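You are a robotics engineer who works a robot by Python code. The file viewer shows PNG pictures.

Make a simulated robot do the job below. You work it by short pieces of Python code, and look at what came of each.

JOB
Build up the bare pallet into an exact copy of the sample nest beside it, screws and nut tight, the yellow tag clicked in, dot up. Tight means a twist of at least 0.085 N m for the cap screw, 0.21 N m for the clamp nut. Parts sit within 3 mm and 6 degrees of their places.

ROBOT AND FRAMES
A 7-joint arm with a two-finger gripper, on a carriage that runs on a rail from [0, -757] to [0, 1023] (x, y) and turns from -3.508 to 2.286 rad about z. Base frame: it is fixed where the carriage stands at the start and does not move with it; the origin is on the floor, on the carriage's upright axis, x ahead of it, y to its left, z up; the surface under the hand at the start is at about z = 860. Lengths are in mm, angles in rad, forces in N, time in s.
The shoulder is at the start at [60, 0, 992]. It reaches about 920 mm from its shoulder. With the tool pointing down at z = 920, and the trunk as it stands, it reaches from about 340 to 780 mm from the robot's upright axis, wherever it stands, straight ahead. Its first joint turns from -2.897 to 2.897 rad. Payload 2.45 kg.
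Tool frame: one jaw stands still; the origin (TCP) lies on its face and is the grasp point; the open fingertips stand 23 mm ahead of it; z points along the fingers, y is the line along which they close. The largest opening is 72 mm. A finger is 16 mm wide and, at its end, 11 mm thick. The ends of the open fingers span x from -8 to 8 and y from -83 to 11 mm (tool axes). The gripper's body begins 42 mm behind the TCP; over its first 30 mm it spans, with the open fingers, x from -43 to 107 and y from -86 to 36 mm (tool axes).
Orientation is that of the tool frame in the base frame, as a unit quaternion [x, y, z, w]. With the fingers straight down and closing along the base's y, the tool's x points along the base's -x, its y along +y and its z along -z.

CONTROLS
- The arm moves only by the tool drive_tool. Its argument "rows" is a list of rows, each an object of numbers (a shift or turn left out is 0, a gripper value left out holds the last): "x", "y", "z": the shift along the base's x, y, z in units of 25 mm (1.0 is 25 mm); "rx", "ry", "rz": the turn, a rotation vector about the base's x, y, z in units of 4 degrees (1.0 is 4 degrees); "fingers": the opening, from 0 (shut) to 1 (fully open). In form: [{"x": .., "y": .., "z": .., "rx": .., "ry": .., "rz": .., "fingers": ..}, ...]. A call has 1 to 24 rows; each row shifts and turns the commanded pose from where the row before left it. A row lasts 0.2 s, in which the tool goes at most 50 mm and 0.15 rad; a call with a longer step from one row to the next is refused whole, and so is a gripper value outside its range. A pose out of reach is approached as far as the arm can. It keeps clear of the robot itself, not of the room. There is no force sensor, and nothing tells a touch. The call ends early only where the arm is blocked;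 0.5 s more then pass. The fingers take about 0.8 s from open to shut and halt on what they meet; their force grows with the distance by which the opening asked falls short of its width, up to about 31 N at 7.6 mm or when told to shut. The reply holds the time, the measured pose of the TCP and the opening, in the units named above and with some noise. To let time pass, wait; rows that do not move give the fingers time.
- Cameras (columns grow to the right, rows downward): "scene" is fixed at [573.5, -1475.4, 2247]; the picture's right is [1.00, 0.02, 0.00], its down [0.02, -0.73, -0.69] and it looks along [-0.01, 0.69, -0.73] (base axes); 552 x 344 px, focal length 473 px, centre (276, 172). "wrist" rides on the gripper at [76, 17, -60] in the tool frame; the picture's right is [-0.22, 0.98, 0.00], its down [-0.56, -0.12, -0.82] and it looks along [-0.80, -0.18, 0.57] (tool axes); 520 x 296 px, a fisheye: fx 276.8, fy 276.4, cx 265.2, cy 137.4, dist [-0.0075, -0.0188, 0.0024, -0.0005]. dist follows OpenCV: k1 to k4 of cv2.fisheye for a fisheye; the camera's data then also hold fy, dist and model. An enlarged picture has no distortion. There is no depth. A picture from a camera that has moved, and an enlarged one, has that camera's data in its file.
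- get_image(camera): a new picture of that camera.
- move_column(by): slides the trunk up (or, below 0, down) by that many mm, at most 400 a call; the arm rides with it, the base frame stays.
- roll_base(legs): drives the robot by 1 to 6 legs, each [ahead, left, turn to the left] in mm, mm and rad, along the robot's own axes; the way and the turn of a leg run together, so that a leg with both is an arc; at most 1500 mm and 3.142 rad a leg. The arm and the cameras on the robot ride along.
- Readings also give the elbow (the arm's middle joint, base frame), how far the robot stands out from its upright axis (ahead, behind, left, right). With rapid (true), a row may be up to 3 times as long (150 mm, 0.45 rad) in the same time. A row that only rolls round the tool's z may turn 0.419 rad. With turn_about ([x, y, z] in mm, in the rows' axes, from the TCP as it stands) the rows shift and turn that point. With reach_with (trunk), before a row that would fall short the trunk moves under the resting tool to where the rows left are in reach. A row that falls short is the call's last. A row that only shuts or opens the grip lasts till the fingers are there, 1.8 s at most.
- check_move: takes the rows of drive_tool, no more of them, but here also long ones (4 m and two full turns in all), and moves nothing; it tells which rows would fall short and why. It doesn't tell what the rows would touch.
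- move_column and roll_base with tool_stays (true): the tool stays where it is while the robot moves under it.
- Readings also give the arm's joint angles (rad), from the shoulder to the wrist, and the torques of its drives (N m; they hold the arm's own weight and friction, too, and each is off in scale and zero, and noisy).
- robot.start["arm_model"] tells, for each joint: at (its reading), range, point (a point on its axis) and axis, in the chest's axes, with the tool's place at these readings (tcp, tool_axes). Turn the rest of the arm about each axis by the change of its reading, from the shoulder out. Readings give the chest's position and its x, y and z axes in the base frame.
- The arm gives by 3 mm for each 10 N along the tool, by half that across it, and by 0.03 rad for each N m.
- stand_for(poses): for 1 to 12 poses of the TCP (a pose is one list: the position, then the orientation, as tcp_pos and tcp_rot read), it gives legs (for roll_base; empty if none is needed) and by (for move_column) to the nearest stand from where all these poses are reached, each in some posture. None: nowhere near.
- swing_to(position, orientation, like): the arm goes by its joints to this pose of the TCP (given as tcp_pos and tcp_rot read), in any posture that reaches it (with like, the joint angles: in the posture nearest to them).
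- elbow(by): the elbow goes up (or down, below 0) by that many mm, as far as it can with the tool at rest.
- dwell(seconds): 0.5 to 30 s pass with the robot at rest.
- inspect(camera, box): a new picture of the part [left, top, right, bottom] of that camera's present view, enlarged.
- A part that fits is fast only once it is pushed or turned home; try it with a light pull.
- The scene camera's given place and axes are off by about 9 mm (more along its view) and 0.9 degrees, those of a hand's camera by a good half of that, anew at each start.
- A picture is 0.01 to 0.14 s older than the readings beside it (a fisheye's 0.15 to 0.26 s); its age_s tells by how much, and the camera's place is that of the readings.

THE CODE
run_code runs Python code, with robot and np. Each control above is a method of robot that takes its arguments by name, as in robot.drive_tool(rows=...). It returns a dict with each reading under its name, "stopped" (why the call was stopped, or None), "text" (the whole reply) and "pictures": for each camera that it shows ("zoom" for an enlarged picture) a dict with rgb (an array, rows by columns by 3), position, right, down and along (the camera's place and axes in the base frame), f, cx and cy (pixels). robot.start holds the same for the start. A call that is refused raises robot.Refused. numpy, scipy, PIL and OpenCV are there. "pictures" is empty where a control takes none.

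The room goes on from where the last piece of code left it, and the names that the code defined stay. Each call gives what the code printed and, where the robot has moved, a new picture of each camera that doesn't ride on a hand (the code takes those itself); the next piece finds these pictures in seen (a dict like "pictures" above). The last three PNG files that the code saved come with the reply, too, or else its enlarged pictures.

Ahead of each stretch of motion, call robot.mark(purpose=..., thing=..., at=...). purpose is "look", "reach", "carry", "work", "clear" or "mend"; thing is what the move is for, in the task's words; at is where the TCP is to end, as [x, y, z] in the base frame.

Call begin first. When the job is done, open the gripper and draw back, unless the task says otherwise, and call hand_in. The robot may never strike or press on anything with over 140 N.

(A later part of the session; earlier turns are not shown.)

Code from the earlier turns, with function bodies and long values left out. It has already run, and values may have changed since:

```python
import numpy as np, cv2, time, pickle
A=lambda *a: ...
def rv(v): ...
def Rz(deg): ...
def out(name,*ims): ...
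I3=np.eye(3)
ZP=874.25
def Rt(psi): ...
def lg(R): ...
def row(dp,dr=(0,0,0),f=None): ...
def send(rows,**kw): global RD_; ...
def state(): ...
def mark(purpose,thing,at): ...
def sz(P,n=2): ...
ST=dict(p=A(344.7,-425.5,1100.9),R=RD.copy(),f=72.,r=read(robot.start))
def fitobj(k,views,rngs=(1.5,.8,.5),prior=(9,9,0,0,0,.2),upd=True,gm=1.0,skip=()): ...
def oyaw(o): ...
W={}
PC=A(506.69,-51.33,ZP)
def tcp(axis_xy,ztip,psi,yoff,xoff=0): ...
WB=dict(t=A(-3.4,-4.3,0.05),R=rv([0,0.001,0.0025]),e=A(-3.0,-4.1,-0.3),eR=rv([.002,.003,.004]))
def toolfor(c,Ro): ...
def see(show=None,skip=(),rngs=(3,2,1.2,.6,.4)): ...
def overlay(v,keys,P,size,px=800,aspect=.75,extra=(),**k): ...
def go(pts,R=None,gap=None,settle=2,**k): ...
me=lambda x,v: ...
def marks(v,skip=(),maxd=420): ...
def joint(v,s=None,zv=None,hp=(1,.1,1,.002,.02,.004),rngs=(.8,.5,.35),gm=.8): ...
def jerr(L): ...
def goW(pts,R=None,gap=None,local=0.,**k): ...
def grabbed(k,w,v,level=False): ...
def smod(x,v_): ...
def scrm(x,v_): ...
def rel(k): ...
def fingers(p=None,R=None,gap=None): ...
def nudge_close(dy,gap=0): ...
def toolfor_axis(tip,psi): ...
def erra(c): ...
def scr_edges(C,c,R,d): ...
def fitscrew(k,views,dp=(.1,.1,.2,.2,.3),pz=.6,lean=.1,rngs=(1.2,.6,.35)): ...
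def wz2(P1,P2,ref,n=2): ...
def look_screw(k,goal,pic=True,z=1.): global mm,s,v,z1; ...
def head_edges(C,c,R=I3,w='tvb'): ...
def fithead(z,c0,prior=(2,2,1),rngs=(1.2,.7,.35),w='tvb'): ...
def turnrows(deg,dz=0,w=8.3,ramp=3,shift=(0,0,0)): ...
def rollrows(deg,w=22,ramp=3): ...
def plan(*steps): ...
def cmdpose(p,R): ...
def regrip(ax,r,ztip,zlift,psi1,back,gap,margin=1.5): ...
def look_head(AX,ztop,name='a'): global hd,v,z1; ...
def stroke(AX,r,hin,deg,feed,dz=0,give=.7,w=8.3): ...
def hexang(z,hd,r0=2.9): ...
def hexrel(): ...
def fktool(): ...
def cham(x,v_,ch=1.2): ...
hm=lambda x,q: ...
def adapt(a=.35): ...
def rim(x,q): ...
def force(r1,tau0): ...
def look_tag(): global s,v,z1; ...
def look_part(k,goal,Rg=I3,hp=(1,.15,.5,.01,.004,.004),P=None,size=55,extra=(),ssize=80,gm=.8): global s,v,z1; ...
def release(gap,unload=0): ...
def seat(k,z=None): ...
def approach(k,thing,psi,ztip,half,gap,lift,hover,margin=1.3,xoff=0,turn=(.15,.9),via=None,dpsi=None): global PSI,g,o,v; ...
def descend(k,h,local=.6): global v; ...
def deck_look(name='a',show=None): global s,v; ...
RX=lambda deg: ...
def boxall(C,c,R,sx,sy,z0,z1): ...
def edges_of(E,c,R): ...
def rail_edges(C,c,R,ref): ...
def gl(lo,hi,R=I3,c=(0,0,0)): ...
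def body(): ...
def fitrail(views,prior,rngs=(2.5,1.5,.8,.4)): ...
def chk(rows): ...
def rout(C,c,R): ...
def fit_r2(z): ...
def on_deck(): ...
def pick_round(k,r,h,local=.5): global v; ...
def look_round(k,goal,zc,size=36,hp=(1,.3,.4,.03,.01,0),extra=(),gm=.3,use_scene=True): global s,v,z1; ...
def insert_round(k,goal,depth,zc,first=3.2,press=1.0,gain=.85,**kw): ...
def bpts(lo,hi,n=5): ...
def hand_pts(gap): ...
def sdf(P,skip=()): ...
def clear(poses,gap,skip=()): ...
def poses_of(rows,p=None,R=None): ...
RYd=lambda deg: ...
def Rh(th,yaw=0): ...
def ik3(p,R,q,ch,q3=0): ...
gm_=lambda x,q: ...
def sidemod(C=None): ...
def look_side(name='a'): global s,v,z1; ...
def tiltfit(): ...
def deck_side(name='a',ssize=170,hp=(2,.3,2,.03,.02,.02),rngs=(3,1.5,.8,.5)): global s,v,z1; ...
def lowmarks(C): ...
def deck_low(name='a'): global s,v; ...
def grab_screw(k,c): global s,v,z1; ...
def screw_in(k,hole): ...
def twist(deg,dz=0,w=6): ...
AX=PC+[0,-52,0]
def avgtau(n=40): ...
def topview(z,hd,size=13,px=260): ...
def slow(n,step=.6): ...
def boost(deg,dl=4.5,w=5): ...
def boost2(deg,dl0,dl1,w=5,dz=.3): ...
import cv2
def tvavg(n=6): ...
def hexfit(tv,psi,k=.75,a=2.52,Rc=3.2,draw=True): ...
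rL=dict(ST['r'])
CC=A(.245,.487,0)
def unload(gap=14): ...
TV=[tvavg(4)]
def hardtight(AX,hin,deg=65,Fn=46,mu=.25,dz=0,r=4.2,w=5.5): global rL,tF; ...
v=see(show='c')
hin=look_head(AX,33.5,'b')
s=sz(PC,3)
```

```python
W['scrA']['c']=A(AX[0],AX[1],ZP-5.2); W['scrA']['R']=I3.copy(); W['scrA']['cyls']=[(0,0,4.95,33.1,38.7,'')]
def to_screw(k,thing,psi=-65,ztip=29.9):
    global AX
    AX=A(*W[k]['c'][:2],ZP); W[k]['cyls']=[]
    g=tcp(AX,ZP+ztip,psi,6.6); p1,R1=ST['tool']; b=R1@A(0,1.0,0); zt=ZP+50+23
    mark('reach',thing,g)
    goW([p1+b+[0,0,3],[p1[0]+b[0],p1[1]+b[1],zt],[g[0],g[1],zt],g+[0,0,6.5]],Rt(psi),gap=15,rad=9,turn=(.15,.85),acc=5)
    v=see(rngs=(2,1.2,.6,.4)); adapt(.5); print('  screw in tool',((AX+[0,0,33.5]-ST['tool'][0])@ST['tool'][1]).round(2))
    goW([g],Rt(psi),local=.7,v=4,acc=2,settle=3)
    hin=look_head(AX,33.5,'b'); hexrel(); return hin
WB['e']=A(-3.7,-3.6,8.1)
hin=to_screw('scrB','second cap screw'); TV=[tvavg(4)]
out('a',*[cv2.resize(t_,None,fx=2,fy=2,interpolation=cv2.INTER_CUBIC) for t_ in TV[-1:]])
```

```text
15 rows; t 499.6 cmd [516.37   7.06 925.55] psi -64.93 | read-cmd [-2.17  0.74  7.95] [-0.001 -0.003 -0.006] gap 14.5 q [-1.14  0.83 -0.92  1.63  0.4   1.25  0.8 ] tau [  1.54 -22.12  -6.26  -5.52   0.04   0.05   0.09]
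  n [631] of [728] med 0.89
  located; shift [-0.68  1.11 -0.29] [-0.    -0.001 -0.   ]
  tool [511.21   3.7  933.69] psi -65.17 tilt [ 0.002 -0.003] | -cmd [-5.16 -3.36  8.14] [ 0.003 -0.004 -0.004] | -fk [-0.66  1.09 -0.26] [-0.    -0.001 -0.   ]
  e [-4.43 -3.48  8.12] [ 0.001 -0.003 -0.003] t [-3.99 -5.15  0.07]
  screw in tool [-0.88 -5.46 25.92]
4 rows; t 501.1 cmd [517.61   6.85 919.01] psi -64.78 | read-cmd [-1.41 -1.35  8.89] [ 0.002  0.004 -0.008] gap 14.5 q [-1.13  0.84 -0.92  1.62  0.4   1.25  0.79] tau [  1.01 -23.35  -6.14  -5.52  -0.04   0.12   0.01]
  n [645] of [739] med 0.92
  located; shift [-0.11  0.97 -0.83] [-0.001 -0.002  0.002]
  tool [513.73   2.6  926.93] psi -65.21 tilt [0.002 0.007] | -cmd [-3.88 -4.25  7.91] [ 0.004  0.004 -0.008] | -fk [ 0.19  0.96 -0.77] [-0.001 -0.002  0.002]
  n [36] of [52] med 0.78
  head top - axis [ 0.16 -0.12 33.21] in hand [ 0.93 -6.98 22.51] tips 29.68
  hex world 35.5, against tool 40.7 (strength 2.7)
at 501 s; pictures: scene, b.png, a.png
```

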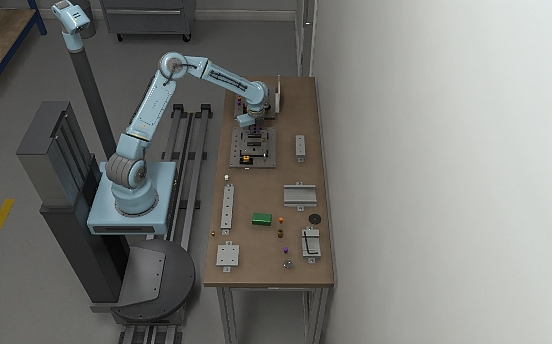

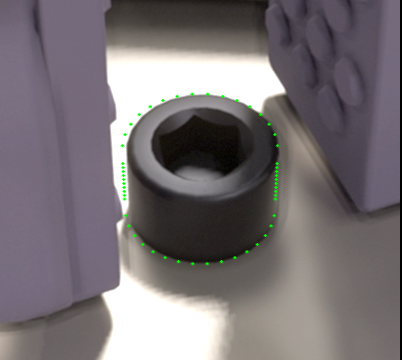

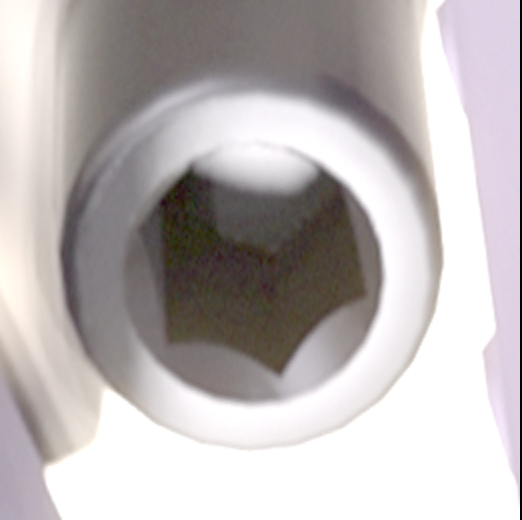

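```python
mark('work','second cap screw: tighten',tcp(AX,ZP+30,-130,4.2))
ok=hardtight(AX,hin,dz=-.1)
mark('clear','second cap screw',ST['tool'][0]+[0,0,15])
if ok: unload(14)
hin=look_head(AX,33.4,'b'); hexrel(); TV.append(tvavg(4))
out('a',*[cv2.resize(t_,None,fx=2,fy=2,interpolation=cv2.INTER_CUBIC) for t_ in TV[-2:]])
```

```text
t 502.3 cmd [514.99   5.6  918.91] psi -64.78 | read-cmd [ 0.31 -0.    8.69] [ 0.003 -0.002 -0.01 ] gap 8.6 q [-1.14  0.84 -0.92  1.64  0.41  1.24  0.79] tau [  0.94 -22.01  -5.74  -4.01  -0.12   0.37   0.15]
t 505.6 cmd [503.1   11.26 918.91] psi -129.78 | read-cmd [  8.4  -10.46   8.89] [-0.02  -0.027 -0.012] gap 8.6 q [-1.28  1.02 -1.25  1.66  0.59  1.45  1.67] tau [-13.29 -23.48   1.81  -4.4    2.11   5.92   0.16]
t 507.1 cmd [513.56   1.23 918.91] psi -129.78 | read-cmd [-0.46  0.47  8.99] [-0.002 -0.004 -0.01 ] gap 13.6 q [-1.26  1.01 -1.23  1.66  0.59  1.47  1.66] tau [  0.19 -22.66  -7.63  -4.07   0.39   0.58  -0.02]
  load was, in tool [ -4.2 -28.6   0.1]
  n [688] of [776] med 1.17
  located; shift [0.35 0.39 0.27] [-0.004 -0.001  0.   ]
  tool [509.79  -3.   927.73] psi -130.21 tilt [ 0.001 -0.002] | -cmd [-3.77 -4.23  8.82] [-0.001 -0.005 -0.008] | -fk [0.41 0.16 0.36] [-0.004 -0.001  0.   ]
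  n [30] of [52] med 0.73
  head top - axis [ 0.04 -0.12 33.48] in hand [ 0.69 -4.64 23.01] tips 30.48
  hex world 19.4, against tool 29.6 (strength 2.7)
at 507 s; pictures: scene, b.png, a.png
```

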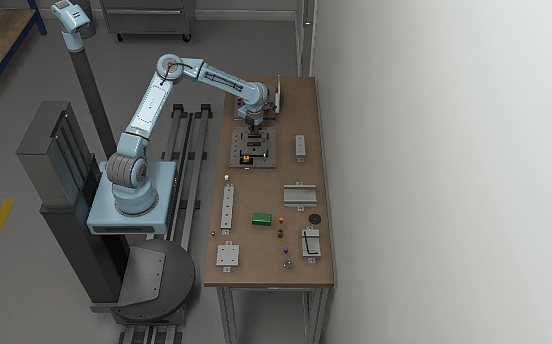

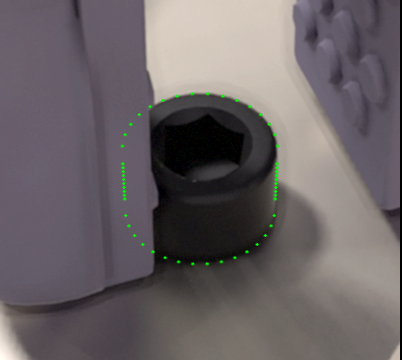

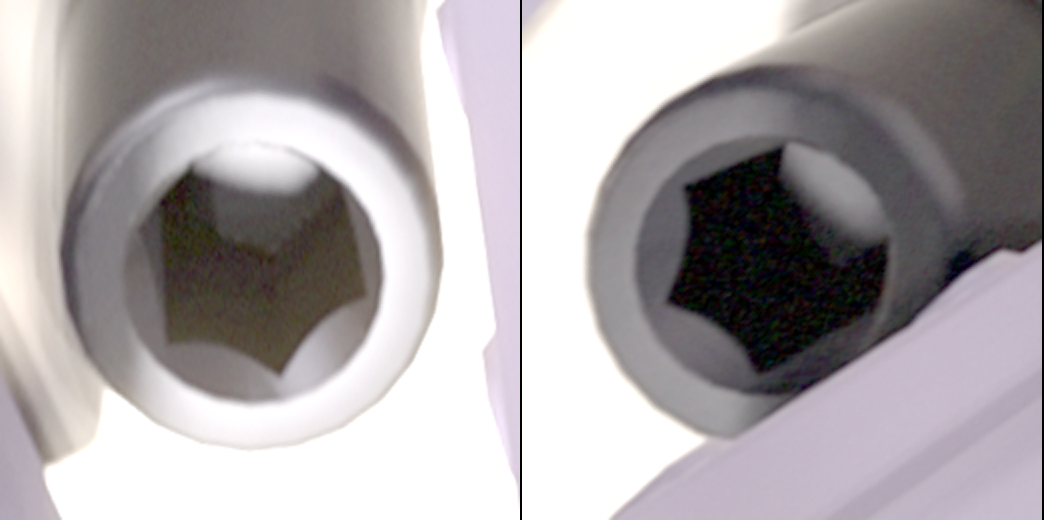

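```python
W['scrB']['cyls']=[(0,0,4.95,33.1,38.7,'')]
def to_screw(k,thing,psi=-65,ztip=29.9,lift=50):
    global AX
    AX=A(*W[k]['c'][:2],ZP); W[k]['cyls']=[]
    g=tcp(AX,ZP+ztip,psi,6.6); p1,R1=ST['tool']; b=R1@A(0,1.0,0); zt=ZP+lift+23
    mark('reach',thing,g)
    goW([p1+b+[0,0,3],[p1[0]+b[0],p1[1]+b[1],zt],[g[0],g[1],zt],g+[0,0,6.5]],Rt(psi),gap=15,rad=9,turn=(.15,.85),acc=5)
    v=see(rngs=(2,1.2,.6,.4)); adapt(.5); print('  screw in tool',((AX+[0,0,33.5]-ST['tool'][0])@ST['tool'][1]).round(2))
    goW([g],Rt(psi),local=.7,v=4,acc=2,settle=3)
    hin=look_head(AX,33.5,'b'); hexrel(); return hin
hin=to_screw('scrC',"the red block's cap screw",ztip=29.7,lift=44); TV=[tvavg(4)]
out('a',*[cv2.resize(t_,None,fx=2,fy=2,interpolation=cv2.INTER_CUBIC) for t_ in TV[-1:]])
```

```text
14 rows; t 510.4 cmd [517.1   49.94 925.33] psi -64.84 | read-cmd [-2.1   1.56  7.17] [-0.002 -0.001 -0.006] gap 15.0 q [-1.16  0.88 -0.91  1.52  0.37  1.32  0.87] tau [  1.1  -24.41  -6.81  -5.48   0.02   0.23   0.12]
  n [594] of [604] med 0.94
  located; shift [ 0.12  0.05 -0.16] [-0.001 -0.001  0.001]
  tool [511.74  46.37 933.19] psi -64.95 tilt [-0.001  0.001] | -cmd [-5.37 -3.57  7.86] [ 0.    -0.002 -0.002] | -fk [ 0.27  0.01 -0.07] [-0.001 -0.001  0.001]
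  e [-4.9  -3.53  7.99] [ 0.001 -0.002 -0.002] t [-3.85 -5.14  0.03]
  screw in tool [-0.28 -5.68 25.45]
4 rows; t 511.9 cmd [517.9   50.02 919.05] psi -64.88 | read-cmd [-0.9   2.08  9.45] [-0.002 -0.001 -0.006] gap 15.0 q [-1.16  0.89 -0.9   1.52  0.38  1.31  0.87] tau [  1.24 -24.45  -6.33  -5.49  -0.06   0.16   0.03]
  n [563] of [571] med 0.97
  located; shift [-0.51  0.48 -0.52] [-0.001  0.     0.   ]
  tool [512.88  47.37 927.67] psi -65.02 tilt [-0.001  0.001] | -cmd [-5.02 -2.65  8.63] [-0.001 -0.001 -0.002] | -fk [-0.48  0.42 -0.44] [-0.001  0.     0.   ]
  n [34] of [52] med 0.9
  head top - axis [ 0.11 -0.07 33.62] in hand [-0.85 -7.07 22.82] tips 30.42
  hex world 21.2, against tool 26.2 (strength 7.0)
at 512 s; pictures: scene, b.png, a.png
```

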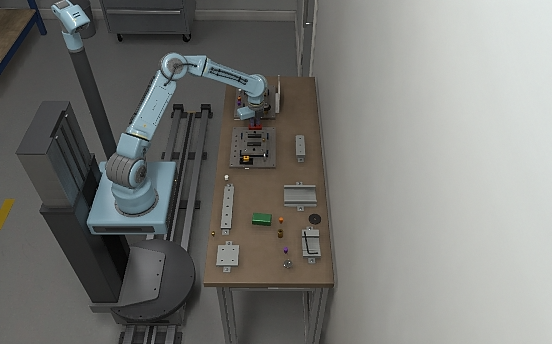

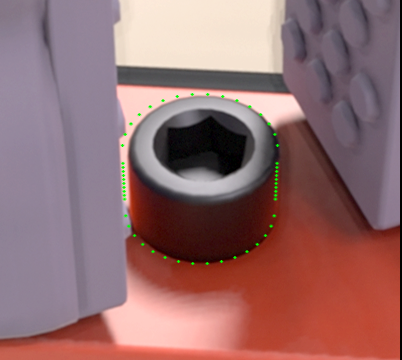

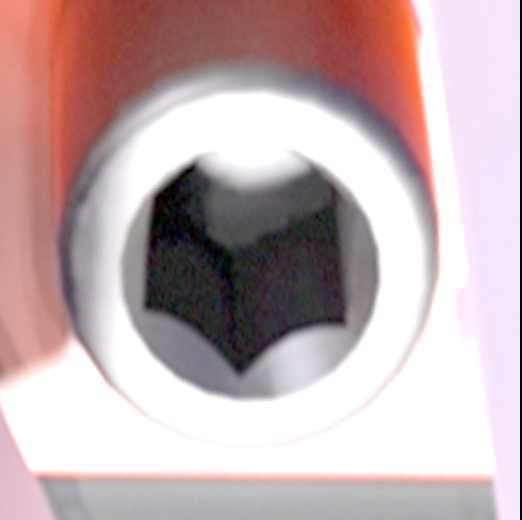

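```python
mark('work',"the red block's cap screw: tighten",tcp(AX,ZP+30,-130,4.2))
ok=hardtight(AX,hin,dz=-.8,Fn=48)
mark('clear',"the red block's cap screw",ST['tool'][0]+[0,0,15])
if ok: unload(14)
hin=look_head(AX,33.4,'b'); hexrel(); TV.append(tvavg(4))
out('a',*[cv2.resize(t_,None,fx=2,fy=2,interpolation=cv2.INTER_CUBIC) for t_ in TV[-2:]])
```

```text
t 513.1 cmd [515.33  48.81 918.25] psi -64.88 | read-cmd [-1.13  0.59  7.65] [ 0.    -0.002 -0.006] gap 8.8 q [-1.16  0.89 -0.9   1.53  0.39  1.3   0.87] tau [  0.47 -24.8   -7.3   -5.25  -0.06   0.04   0.07]
t 516.2 cmd [504.16  54.8  918.25] psi -129.88 | read-cmd [  7.04 -10.8    8.65] [-0.022 -0.019 -0.01 ] gap 8.8 q [-1.3   1.05 -1.22  1.56  0.56  1.49  1.78] tau [-15.19 -25.71   0.62  -7.73   3.51   5.14   0.17]
t 517.9 cmd [515.07  44.29 918.25] psi -129.88 | read-cmd [-1.07  0.31  8.45] [ 0.003  0.003 -0.01 ] gap 13.8 q [-1.27  1.04 -1.2   1.54  0.56  1.51  1.76] tau [  1.37 -24.39  -7.7   -4.39   0.32   0.32  -0.09]
  load was, in tool [  0.4 -29.5  -2.1]
  n [690] of [716] med 1.05
  located; shift [ 0.54 -0.09 -0.43] [-0.003 -0.003 -0.002]
  tool [510.98  41.36 926.18] psi -130.27 tilt [0.002 0.003] | -cmd [-4.08 -2.93  7.94] [ 0.     0.002 -0.007] | -fk [ 0.61 -0.09 -0.5 ] [-0.003 -0.003 -0.002]
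  n [28] of [52] med 0.54
  head top - axis [-0.12  0.06 33.61] in hand [-1.04 -4.82 21.34] tips 28.93
  hex world 16.7, against tool 27.0 (strength 4.8)
at 518 s; pictures: scene, b.png, a.png
```

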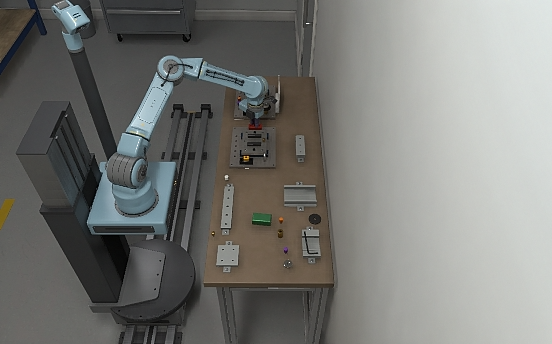

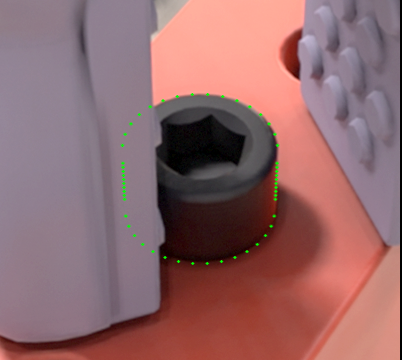

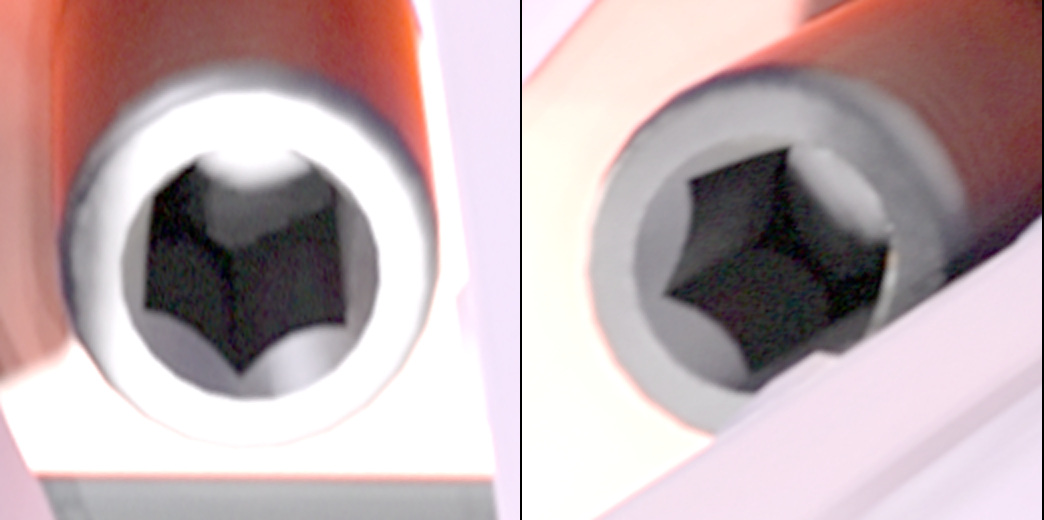

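```python
mark('work',"the red block's cap screw: tighten",tcp(AX,ZP+30,-122,4.2))
WB['e']=A(-4.4,-3.2,8.1)
g=tcp(AX,ZP+29.8,-77,6.4); p1,R1=ST['tool']; m_=tcp(AX,ZP+32,-112,6.6)
goW([p1+R1@A(0,1.2,0)+[0,0,2],m_,tcp(AX,ZP+31.5,-92,6.6),g],Rt(-77),rad=2,acc=3,turn=(.1,.95),settle=3)
hin=look_head(AX,33.5,'b'); hexrel(); TV.append(tvavg(4))
tips=ST['tool'][0][2]-23-ZP; assert abs(hin[0])<2.5 and -9<hin[1]<-4.5
ok=hardtight(AX,hin,deg=45,dz=float(np.clip(29.6-tips,-1.5,1)),Fn=54,w=4.5)
mark('clear',"the red block's cap screw",ST['tool'][0]+[0,0,15])
if ok: unload(14)
hin=look_head(AX,33.5,'b'); hexrel(); TV.append(tvavg(4))
out('a',*[cv2.resize(t_,None,fx=2,fy=2,interpolation=cv2.INTER_CUBIC) for t_ in TV[-2:]])
```

```text
11 rows; t 520.8 cmd [517.33  48.31 918.95] psi -76.86 | read-cmd [-2.13 -0.41  6.75] [-0.004 -0.001 -0.007] gap 13.8 q [-1.18  0.91 -0.96  1.53  0.42  1.33  1.04] tau [  0.98 -23.82  -7.13  -5.39   0.08   0.14   0.12]
  n [515] of [515] med 0.87
  located; shift [-0.02 -0.13 -0.37] [-0.001 -0.002  0.002]
  tool [512.28  43.78 926.25] psi -77.06 tilt [-0.002  0.001] | -cmd [-5.05 -4.53  7.3 ] [-0.002 -0.001 -0.004] | -fk [ 0.24 -0.2  -0.3 ] [-0.001 -0.002  0.002]
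  n [32] of [52] med 0.43
  head top - axis [-0.04 -0.13 33.55] in hand [ 1.06 -5.5  21.46] tips 29.0
  hex world 17.1, against tool 34.1 (strength 7.0)
t 521.7 cmd [515.69  47.71 919.55] psi -76.86 | read-cmd [-1.09  0.39  7.15] [-0.004 -0.001 -0.007] gap 8.6 q [-1.18  0.91 -0.96  1.53  0.42  1.33  1.04] tau [  0.03 -24.68  -6.21  -4.72   0.05   0.31   0.04]
t 524.5 cmd [501.58  52.94 919.55] psi -121.86 | read-cmd [ 9.52 -9.54  7.25] [-0.013 -0.025 -0.013] gap 8.3 q [-1.29  1.02 -1.19  1.57  0.55  1.45  1.66] tau [-15.52 -24.88   1.62  -5.31   2.85   6.     0.17]
t 525.9 cmd [514.56  44.64 919.55] psi -121.86 | read-cmd [-1.96 -0.44  7.35] [ 0.001 -0.001 -0.004] gap 13.8 q [-1.26  1.02 -1.17  1.55  0.55  1.48  1.65] tau [ -0.72 -23.47  -6.69  -4.61   0.55   0.39   0.14]
  load was, in tool [ -3.4 -29.8  -2.8]
  n [578] of [598] med 1.12
  located; shift [-0.18  0.42  0.98] [-0.005 -0.003  0.002]
  tool [509.85  40.44 928.02] psi -122.00 tilt [-0.002  0.   ] | -cmd [-4.71 -4.2   8.48] [-0.004 -0.002 -0.003] | -fk [0.12 0.01 1.04] [-0.005 -0.003  0.002]
  n [30] of [52] med 0.52
  head top - axis [-0.15  0.04 33.55] in hand [ 1.06 -4.57 23.22] tips 30.77
  hex world 6.3, against tool 8.3 (strength 4.0)
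at 526 s; pictures: scene, b.png, a.png
```

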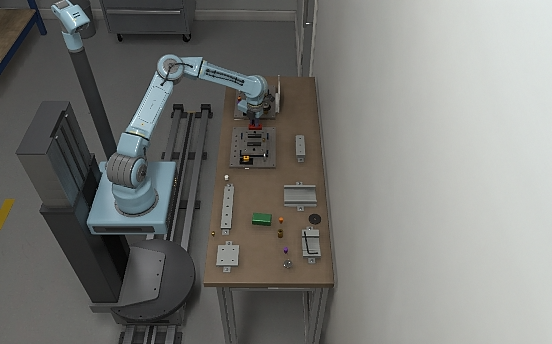

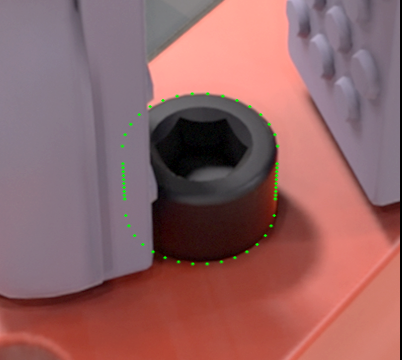

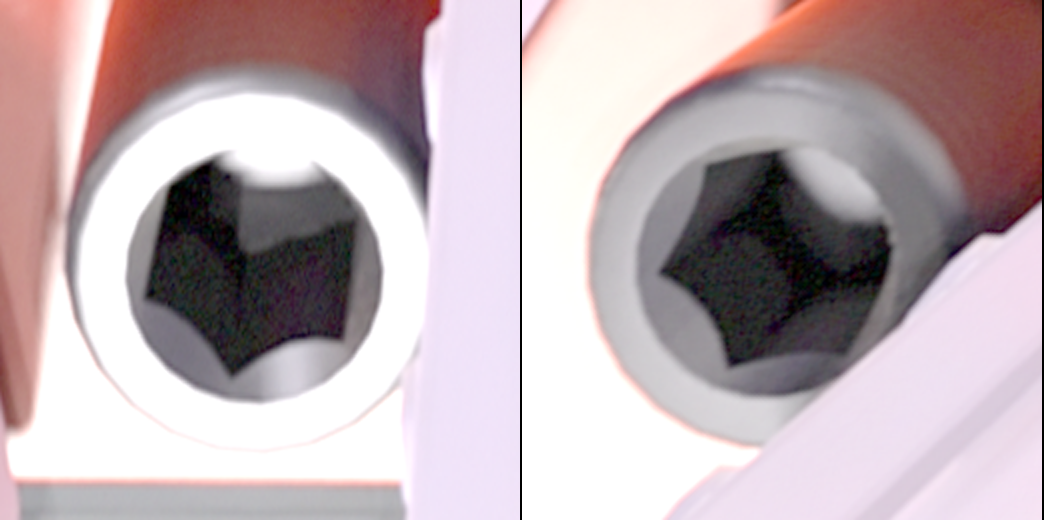

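```python
W['scrC']['cyls']=[(0,0,4.95,33.1,38.7,'')]
WB['e']=A(-4.2,-4.2,8.0)
approach('pin2','second brass pin',0,873,5.95,19,935,14,margin=1.5,turn=(.1,.9),dpsi=122)
o=W['pin2']; z1=wz2(o['c']+[0,0,22],o['c']+[0,0,6],v,1); s=sz(o['c']+[0,0,12],3)
x=fitobj('pin2',[z1,s],prior=(1.5,1.5,0,0,0,0),upd=False)
out('a',overlay(s,['pin2'],o['c']+[0,0,12],60,400,1),overlay(z1,['pin2'],o['c']+[0,0,14],44,400,1,gain=1.2))
```

```text
27 rows; t 532.2 cmd [ 379.15 -483.67  902.  ] psi 0.14 | read-cmd [-1.75  0.37  8.5 ] [ 0.003  0.002 -0.006] gap 18.4 q [ 0.01  0.44 -0.65  2.27  0.32  0.66 -1.19] tau [  0.64 -15.72  -2.86  -4.95  -0.13  -0.09   0.1 ]
  n [317] of [317] med 0.9
  located; shift [-0.62 -0.2   0.28] [-0.002  0.002 -0.004]
  tool [ 373.79 -487.51  910.81] psi -0.21 tilt [0.002 0.006] | -cmd [-5.37 -3.84  8.81] [ 0.003  0.004 -0.006] | -fk [-0.79 -0.54  0.19] [-0.002  0.002 -0.004]
  pin2 in tool [-1.52 -7.92 50.78]
  e [-4.61 -4.07  8.28] [ 0.002 -0.    -0.004] t [-4.13 -5.33  0.1 ]
  n [37, 0] of [52, 52] med 0.69
  fit pin2 moved [ 0.08 -0.2   0.  ] [0. 0. 0.] -> [ 375.03 -495.52  860.  ] yaw 0.00
at 532 s; pictures: scene, b.png, a.png
```

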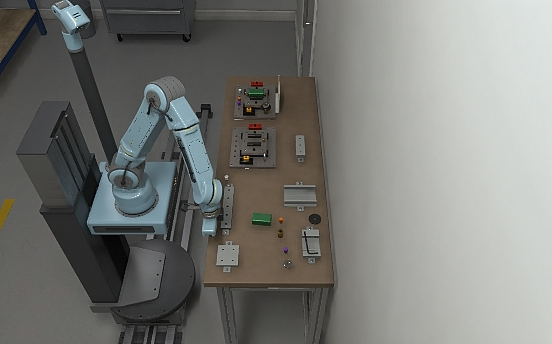

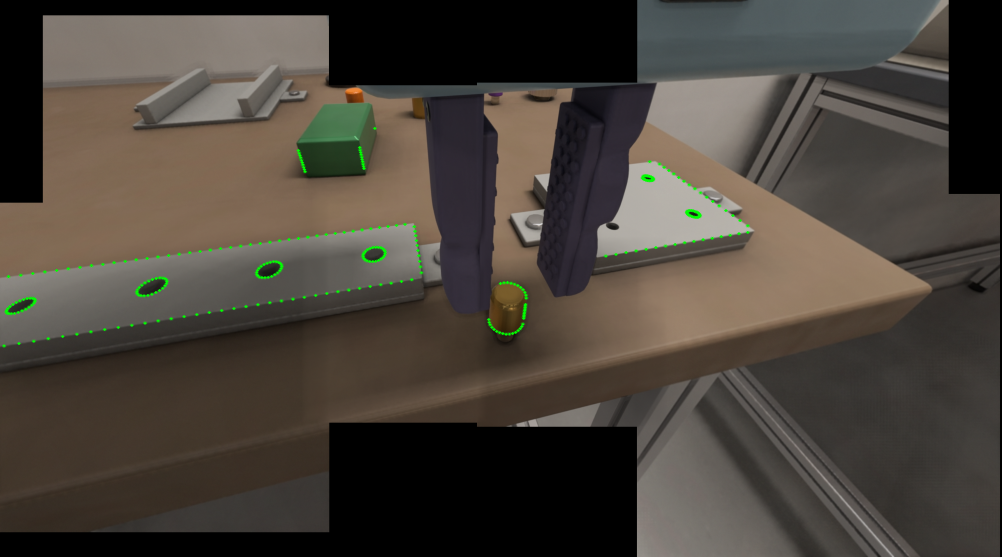

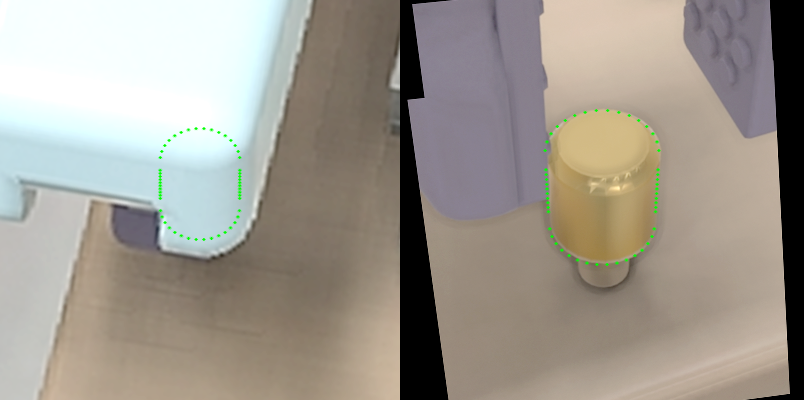

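```python
o['c'][:2]+=x[:2]*.7; g=tcp(o['c'],873.3,0,7.45)
pick_round('pin2',5.95,10,local=.5)
D=W['deck']; goal=D['c']+D['R']@A(-40,0,12)
pT,RT=toolfor_axis(goal+[0,0,3.2],0); p1=ST['tool'][0]
mark('carry','second brass pin to the deck',pT)
zt=p1[2]+(928-860)
goW([[p1[0],p1[1],zt],[pT[0],pT[1],zt],pT],RT,rad=22,acc=6)
look_round('pin2',goal,16,use_scene=False,hp=(.5,.2,.5,.005,.005,0),extra=('deck',)); adapt()
```

```text
5 rows; t 533.7 cmd [ 380.   -484.06  887.76] psi 0.28 | read-cmd [-2.7   0.36  7.74] [ 0.004  0.006 -0.009] gap 18.4 q [ 0.04  0.47 -0.61  2.29  0.37  0.62 -1.22] tau [  1.34 -16.25  -3.42  -4.34   0.02  -0.1    0.1 ]
  n [273] of [278] med 0.9
  located; shift [ 0.09  0.24 -0.  ] [-0.001  0.003 -0.003]
  tool [ 374.24 -487.27  895.17] psi -0.23 tilt [0.002 0.008] | -cmd [-5.76 -3.22  7.42] [ 0.004  0.01  -0.009] | -fk [-0.14 -0.03 -0.19] [-0.001  0.003 -0.003]
  pin2 in tool [-1.07 -8.25 35.15]
t 535.0 cmd [ 379.99 -486.26  887.75] psi 0.28 | read-cmd [-1.09  0.86  7.05] [ 0.004  0.006 -0.009] gap 10.4 q [ 0.05  0.47 -0.61  2.28  0.37  0.62 -1.22] tau [  1.69 -15.99  -3.15  -4.26  -0.07  -0.01   0.08]
  n [276] of [277] med 0.83
  located; shift [ 0.58  0.1  -0.01] [-0.002  0.004 -0.   ]
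  tool [ 375.35 -489.32  895.32] psi -0.18 tilt [0.002 0.008] | -cmd [-4.64 -3.06  7.56] [ 0.004  0.01  -0.008] | -fk [ 0.34 -0.02 -0.26] [-0.002  0.004 -0.   ]
  stood at [ 0.04 -6.21 35.31]
22 rows; t 539.9 cmd [471.42 -41.52 932.47] psi 0.21 | read-cmd [-0.72  0.12  6.53] [-0.001  0.002 -0.01 ] gap 10.4 q [-0.97  0.58 -0.58  1.86  0.16  0.98 -0.08] tau [  1.48 -19.99  -3.24  -5.54  -0.17   0.08   0.04]
  n [711] of [808] med 1.21
  located; shift [ 0.07  0.53 -0.83] [ 0.001 -0.     0.001]
  tool [466.59 -44.69 939.36] psi -0.17 tilt [-0.     0.011] | -cmd [-4.83 -3.18  6.89] [ 0.001  0.003 -0.007] | -fk [ 0.1   0.63 -0.83] [ 0.001 -0.     0.001]
  n [693, 15] of [789, 52] med 1.15
  tool [466.6  -44.68 939.36] psi -0.18 tilt [-0.001  0.011] | -cmd [-4.82 -3.16  6.89] [ 0.001  0.003 -0.007] | -fk [ 0.11  0.65 -0.83] [ 0.001 -0.     0.001]
  in hand [-0.33 -5.19 35.22] [ 0.    -0.007 -0.   ]
  foot - goal [0.05 0.9  1.89] lean deg [0.19 0.05]
  e [-4.68 -3.75  7.79] [ 0.001  0.001 -0.005] t [-4.09 -5.11 -0.19]
at 540 s; pictures: scene, a.png
```

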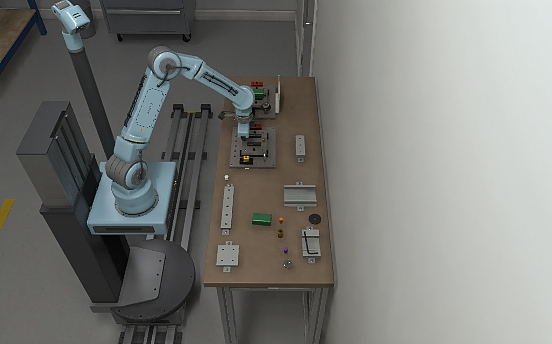

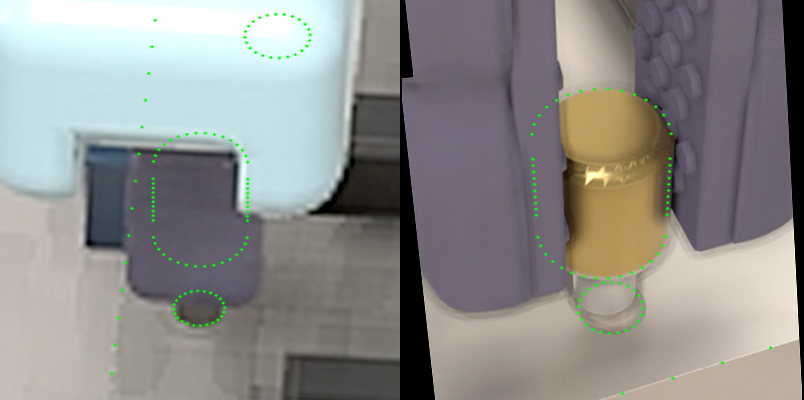

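```python
ok=insert_round('pin2',goal+[0,-.1,0],10,16,use_scene=False,hp=(.5,.2,.5,.005,.005,0),extra=('deck',))
```

```text
4 rows; t 541.2 cmd [471.38 -42.37 927.38] psi 0.21 | read-cmd [-0.08  0.67  7.92] [-0.001  0.002 -0.01 ] gap 10.4 q [-0.96  0.58 -0.58  1.86  0.17  0.97 -0.08] tau [  1.5  -20.15  -3.38  -6.53  -0.03  -0.07   0.08]
  n [678] of [776] med 1.2
  located; shift [-0.02 -0.44 -0.64] [-0.001 -0.001 -0.001]
  tool [467.56 -45.85 935.32] psi -0.21 tilt [-0.     0.011] | -cmd [-3.82 -3.48  7.94] [ 0.001  0.003 -0.007] | -fk [-0.01 -0.57 -0.58] [-0.001 -0.001 -0.001]
  n [662, 15] of [760, 52] med 1.17
  tool [467.58 -45.92 935.32] psi -0.16 tilt [0.    0.011] | -cmd [-3.8  -3.55  7.94] [ 0.002  0.003 -0.006] | -fk [ 0.01 -0.64 -0.59] [-0.    -0.001 -0.   ]
  in hand [ 0.1  -5.28 34.97] [-0.    -0.008  0.   ]
  foot - goal [ 0.59 -0.3  -1.89] lean deg [ 0.19 -0.02]
  force [2.  1.2 0.2]
5 rows; t 542.7 cmd [471.38 -42.37 918.27] psi 0.21 | read-cmd [-0.98  0.17  7.83] [-0.001  0.    -0.01 ] gap 10.4 q [-0.96  0.59 -0.57  1.87  0.19  0.94 -0.09] tau [  1.81 -19.02  -3.56  -4.23  -0.53   0.08   0.08]
  n [635] of [724] med 1.28
  located; shift [ 0.05 -0.28 -0.56] [-0.002  0.001 -0.003]
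  tool [467.16 -46.18 926.95] psi -0.17 tilt [0.001 0.009] | -cmd [-4.22 -3.81  8.68] [ 0.003  0.002 -0.007] | -fk [-0.04 -0.59 -0.55] [-0.002  0.001 -0.003]
  n [638, 15] of [724, 52] med 1.21
  tool [467.16 -46.18 926.95] psi -0.17 tilt [0.001 0.01 ] | -cmd [-4.22 -3.81  8.67] [ 0.003  0.002 -0.007] | -fk [-0.04 -0.59 -0.55] [-0.002  0.001 -0.003]
  in hand [-0.05 -5.29 35.09] [ 0.    -0.007 -0.   ]
  foot - goal [  0.38  -0.54 -10.39] lean deg [ 0.12 -0.06]
  force [-1.2 -1.9 -1.8]
at 543 s; pictures: scene, a.png
```

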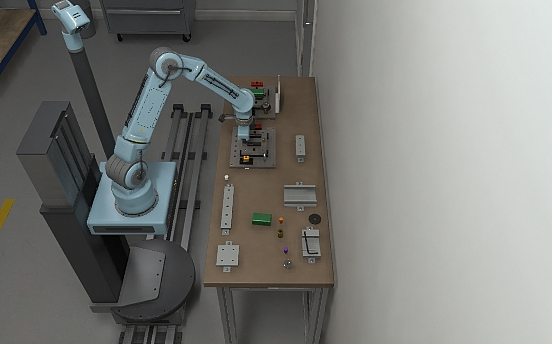

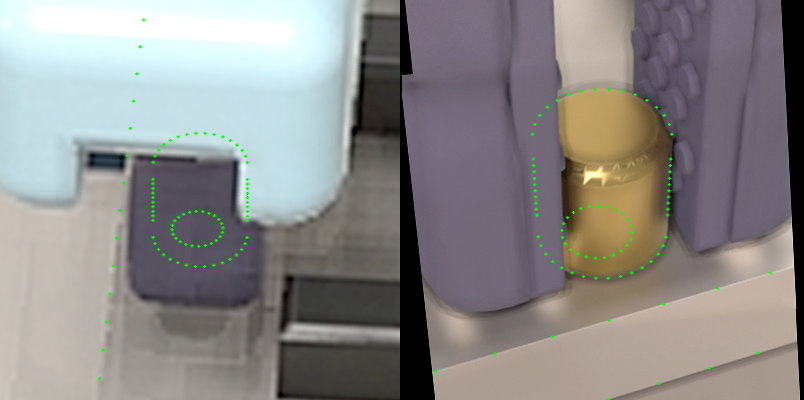

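```python
mark('clear','second brass pin',ST['tool'][0]+[0,0,20])
release(18,.8); W['pin2']['c']=goal-[0,0,10]; W['pin2']['R']=I3.copy()
o=W['green']; print(oyaw(o))
approach('green','green block',oyaw(o),875,17.8,46,935,16,margin=2.2)
z1=wz2(o['c']+[-30,0,26],o['c']+[-30,0,0],v,2); s=sz(o['c']+[0,0,12],3)
x=fitobj('green',[v,s],prior=(2,2,0,0,0,.05),upd=False)
out('a',overlay(s,['green'],o['c']+[0,0,12],110,500,.8),overlay(v,['green'],o['c']+[-10,0,14],100,500,.8,gain=1.2))
```

```text
t 543.4 cmd [471.38 -42.37 919.07] psi 0.21 | read-cmd [-1.08  0.67  7.03] [-0.001  0.    -0.01 ] gap 18.2 q [-0.96  0.59 -0.57  1.87  0.19  0.94 -0.08] tau [  1.11 -19.24  -3.77  -5.5   -0.32   0.09   0.08]
-5.9
19 rows; t 547.7 cmd [ 550.94 -406.1   906.21] psi -5.63 | read-cmd [-2.54  2.4   8.29] [ 0.001 -0.001 -0.008] gap 46.2 q [-0.17  0.65 -0.56  1.82  0.22  0.94 -0.76] tau [  0.69 -22.03  -3.82  -5.78  -0.09   0.02   0.13]
  n [51] of [56] med 0.54
  located; shift [-0.07 -1.18 -0.49] [-0.     0.002  0.006]
  tool [ 545.74 -408.33  914.3 ] psi -5.48 tilt [-0.001 -0.001] | -cmd [-5.2  -2.23  8.1 ] [ 0.    -0.     0.003] | -fk [ 0.02 -0.77 -0.58] [-0.     0.002  0.006]
  green in tool [ -0.44 -21.43  54.32]
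  e [-4.87 -3.22  7.9 ] [ 0.001  0.001 -0.002] t [-4.08 -5.38 -0.39]
  n [15, 30] of [30, 30] med 0.35
  fit green moved [-0.03  0.08  0.  ] [0.   0.   0.06] -> [ 544.17 -429.67  860.  ] yaw -5.90
at 548 s; pictures: scene, b.png, a.png
```

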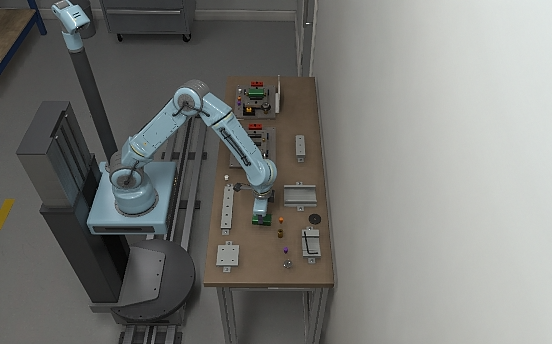

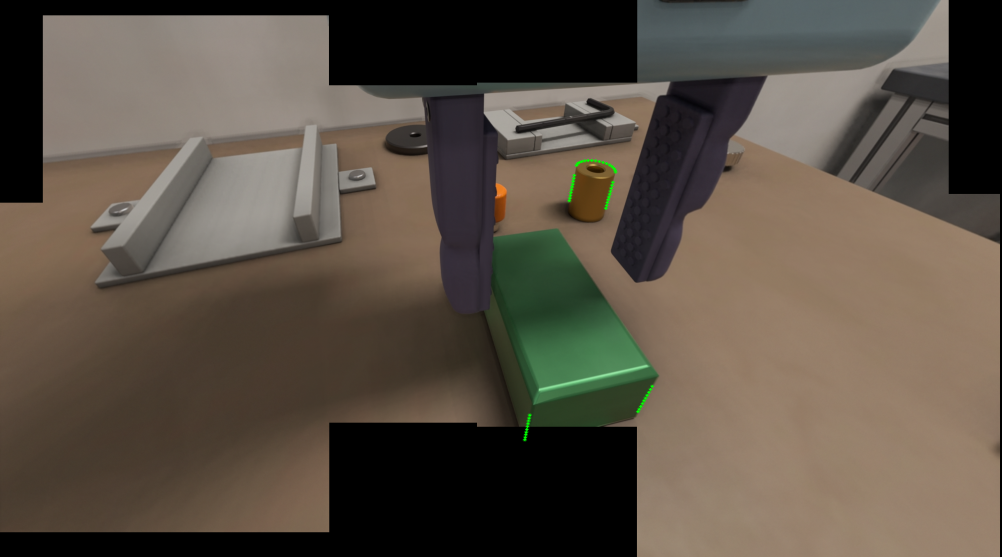

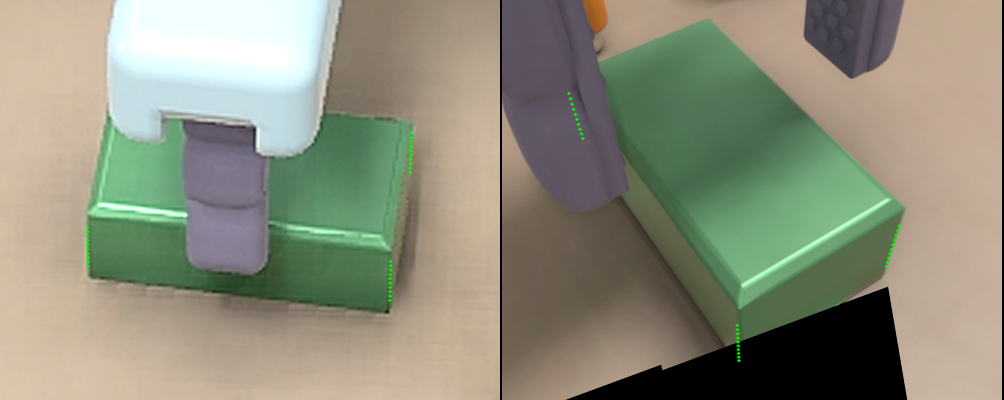

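```python
c=descend('green',12,.5); m=-c[1]-17.8; print(m); assert -.3<m<4.5 and abs(c[0])<3
nudge_close(m-.2); assert 32.5<ST['r']['gap']<37
v=see(rngs=(1.5,.8,.4),skip=('green',)); grabbed('green',35.7,v)
s=sz(o['c']+[0,0,12],3)
out('a',overlay(s,['green'],o['c']+[0,0,12],110,500,.8),overlay(v,['green'],o['c']+[-10,0,14],100,500,.8,gain=1.2))
```

```text
5 rows; t 549.3 cmd [ 551.29 -407.13  890.  ] psi -5.91 | read-cmd [-0.39  1.83  8.4 ] [-0.002 -0.004 -0.011] gap 46.2 q [-0.17  0.68 -0.57  1.83  0.26  0.91 -0.79] tau [  1.59 -20.48  -4.12  -6.04  -0.21   0.03   0.14]
  n [56] of [56] med 0.23
  located; shift [-1.04  0.36 -0.13] [ 0.003  0.004 -0.002]
  tool [ 545.41 -409.76  898.89] psi -6.34 tilt [0.003 0.002] | -cmd [-5.89 -2.63  8.89] [ 0.004  0.002 -0.007] | -fk [-1.29  0.43 -0.46] [ 0.003  0.004 -0.002]
  green in tool [ -1.08 -20.11  38.84]
2.312255234739556
t 550.9 cmd [ 551.06 -409.23  890.  ] psi -5.91 | read-cmd [-0.56  0.83  7.9 ] [-0.002 -0.004 -0.011] gap 34.9 q [-0.17  0.68 -0.57  1.83  0.27  0.91 -0.79] tau [  1.31 -21.65  -3.83  -5.52  -0.04  -0.2    0.05]
  n [19] of [19] med 0.41
  located; shift [ 0.18  0.38 -0.33] [0.002 0.002 0.003]
  tool [ 546.37 -412.25  897.18] psi -6.17 tilt [0.002 0.001] | -cmd [-4.68 -3.02  7.18] [ 0.003  0.001 -0.004] | -fk [ 0.13  0.71 -0.54] [0.002 0.002 0.003]
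  stood at [  0.24 -17.71  37.14]
at 551 s; pictures: scene, a.png
```

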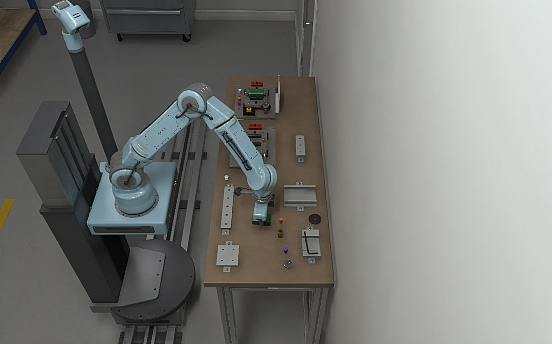

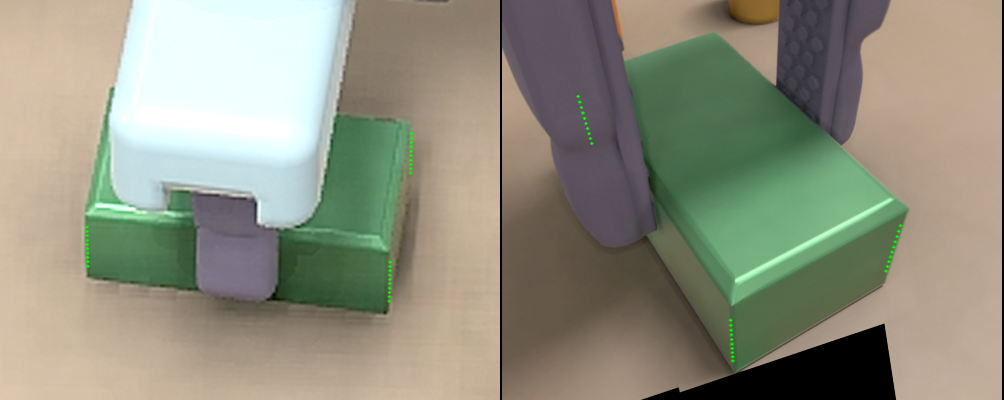

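```python
W['green']['boxes']=[(0,0,66.8,35.6,0.15,24,'vb'),(0,0,63.6,32.4,0,26,'')]
goal=D['c']+D['R']@A(0,0,12); Rg=D['R'].copy()
pT,RT=toolfor(goal+[0,0,16.5],Rg); p1=ST['tool'][0]
mark('carry','green block into its pocket on the deck',pT)
zt=p1[2]+(936-860)
goW([[p1[0],p1[1],zt],[pT[0],pT[1],zt],pT],RT,rad=18,acc=6,turn=(.15,.8))
look_part('green',goal,Rg,hp=(1,.15,.5,.004,.01,.004),P=[-28,0,4],size=75,extra=('rail1','rail2','pin2','pin1'),ssize=120); adapt()
```

```text
20 rows; t 555.4 cmd [511.62 -30.07 947.99] psi 0.16 | read-cmd [-1.12  1.37  8.11] [-0.003 -0.003 -0.009] gap 34.9 q [-0.92  0.63 -0.58  1.7   0.11  1.1  -0.1 ] tau [  0.71 -22.99  -3.95  -7.25  -0.21   0.15  -0.07]
  n [616] of [778] med 1.13
  located; shift [-0.22 -0.19  0.67] [0.002 0.    0.001]
  tool [505.48 -33.17 956.09] psi -0.27 tilt [-0.001 -0.   ] | -cmd [-6.14 -3.1   8.1 ] [ 0.    -0.001 -0.007] | -fk [-0.22 -0.    0.6 ] [0.002 0.    0.001]
  n [609, 18, 56] of [769, 56, 56] med 1.04
  tool [505.51 -33.15 956.02] psi -0.27 tilt [-0.001 -0.001] | -cmd [-6.12 -3.08  8.03] [-0.    -0.001 -0.007] | -fk [-0.2   0.02  0.52] [ 0.002 -0.     0.001]
  in hand [  0.59 -17.34  36.74] [0.002 0.001 0.002]
  part - goal [-1.63  0.24 17.05] rot deg [-0.2   0.03 -0.4 ]
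  e [-5.3  -3.17  7.94] [ 0.001 -0.    -0.004] t [-4.15 -5.37 -0.21]
at 555 s; pictures: scene, a.png
```

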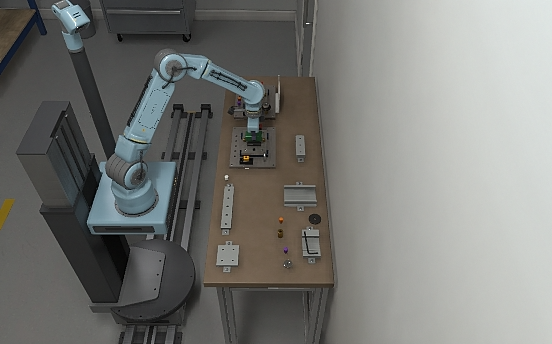

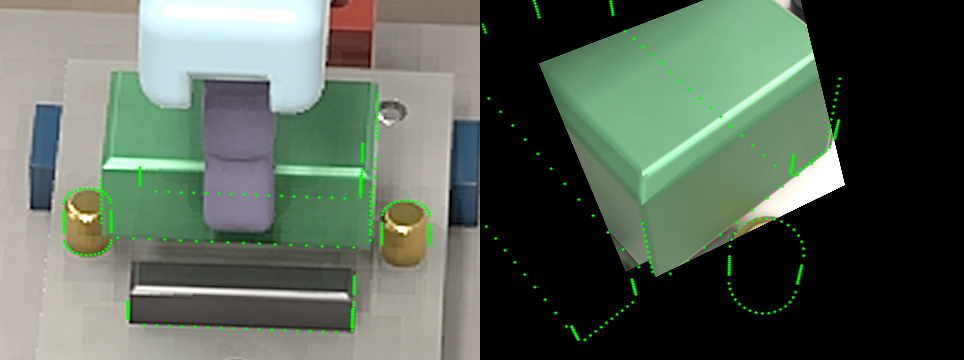

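```python
d=goal-o['c']; Rc_=rv(lg(Rg@o['R'].T)*A(.5,.5,.9))@ST['R']
go([ST['p']+[d[0]*.9,d[1]*.8,-3.2]],Rc_,acc=2,settle=3)
look_part('green',goal,Rg,hp=(.5,.15,.4,.004,.01,.003),P=[-33,0,2],size=60,extra=('rail1','rail2','pin2','pin1'),ssize=110)
```

```text
3 rows; t 556.7 cmd [513.09 -30.26 944.79] psi 0.52 | read-cmd [-0.29  1.36  8.51] [-0.003 -0.002 -0.011] gap 34.9 q [-0.92  0.64 -0.58  1.7   0.12  1.09 -0.11] tau [  0.71 -22.23  -4.29  -6.5   -0.23   0.01   0.05]
  n [617] of [783] med 1.16
  located; shift [0.08 0.15 0.39] [ 0.002 -0.    -0.   ]
  tool [508.25 -33.02 953.12] psi 0.22 tilt [ 0.    -0.001] | -cmd [-4.84 -2.76  8.33] [-0.001 -0.001 -0.005] | -fk [0.08 0.27 0.35] [ 0.002 -0.    -0.   ]
  n [625, 25, 56] of [787, 56, 56] med 1.06
  tool [508.25 -32.97 953.07] psi 0.21 tilt [-0.001 -0.001] | -cmd [-4.84 -2.71  8.28] [-0.001 -0.001 -0.005] | -fk [0.08 0.32 0.3 ] [ 0.002 -0.    -0.   ]
  in hand [  0.88 -17.33  36.27] [0.002 0.005 0.004]
  part - goal [ 0.98  0.45 14.56] rot deg [-0.17  0.26 -0.05]
at 557 s; pictures: scene, a.png
```

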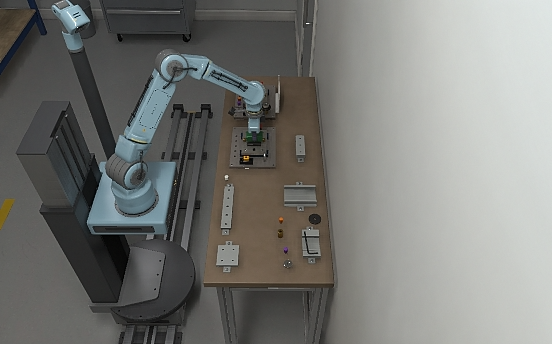

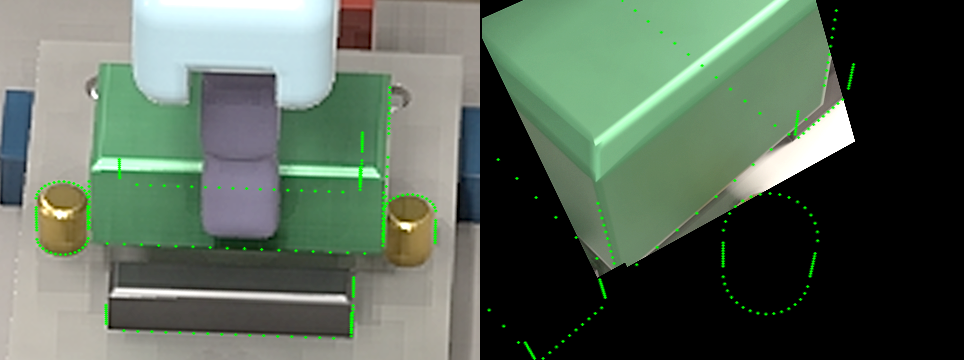

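```python
d=goal-o['c']; tau0=ST['r']['tau'].copy(); p0=ST['p'].copy(); dxy=A(d[0]*.75,d[1]*.8,0)
go([p0+dxy+[0,0,-1],p0+dxy+[0,0,-7.0]],v=2.2,acc=1.5,rad=.3)
print(force(ST['r'],tau0).round(1))
look_part('green',goal,Rg,hp=(.4,.15,.3,.004,.01,.003),P=[-33,0,6],size=60,extra=('rail1','rail2','pin2','pin1'),ssize=110)
```

```text
5 rows; t 558.2 cmd [512.35 -30.62 937.79] psi 0.52 | read-cmd [-1.75  2.52  8.01] [-0.003 -0.002 -0.011] gap 34.9 q [-0.92  0.64 -0.57  1.7   0.13  1.07 -0.11] tau [  0.88 -22.42  -4.03  -7.61  -0.2    0.08   0.06]
[2.1 1.4 0.2]
  n [651] of [779] med 1.14
  located; shift [-0.09 -0.31 -0.23] [ 0.     0.001 -0.001]
  tool [506.99 -32.74 945.75] psi 0.24 tilt [-0.    -0.001] | -cmd [-5.37 -2.12  7.96] [-0.001 -0.001 -0.005] | -fk [-0.17 -0.36 -0.31] [ 0.     0.001 -0.001]
  n [656, 25, 42] of [780, 56, 56] med 1.03
  tool [507.   -32.71 945.72] psi 0.22 tilt [-0.001 -0.001] | -cmd [-5.35 -2.09  7.93] [-0.001 -0.001 -0.005] | -fk [-0.15 -0.33 -0.34] [ 0.     0.001 -0.001]
  in hand [  0.86 -17.33  36.24] [0.002 0.002 0.005]
  part - goal [-0.25  0.7   7.24] rot deg [-0.12  0.08 -0.1 ]
at 558 s; pictures: scene, a.png
```

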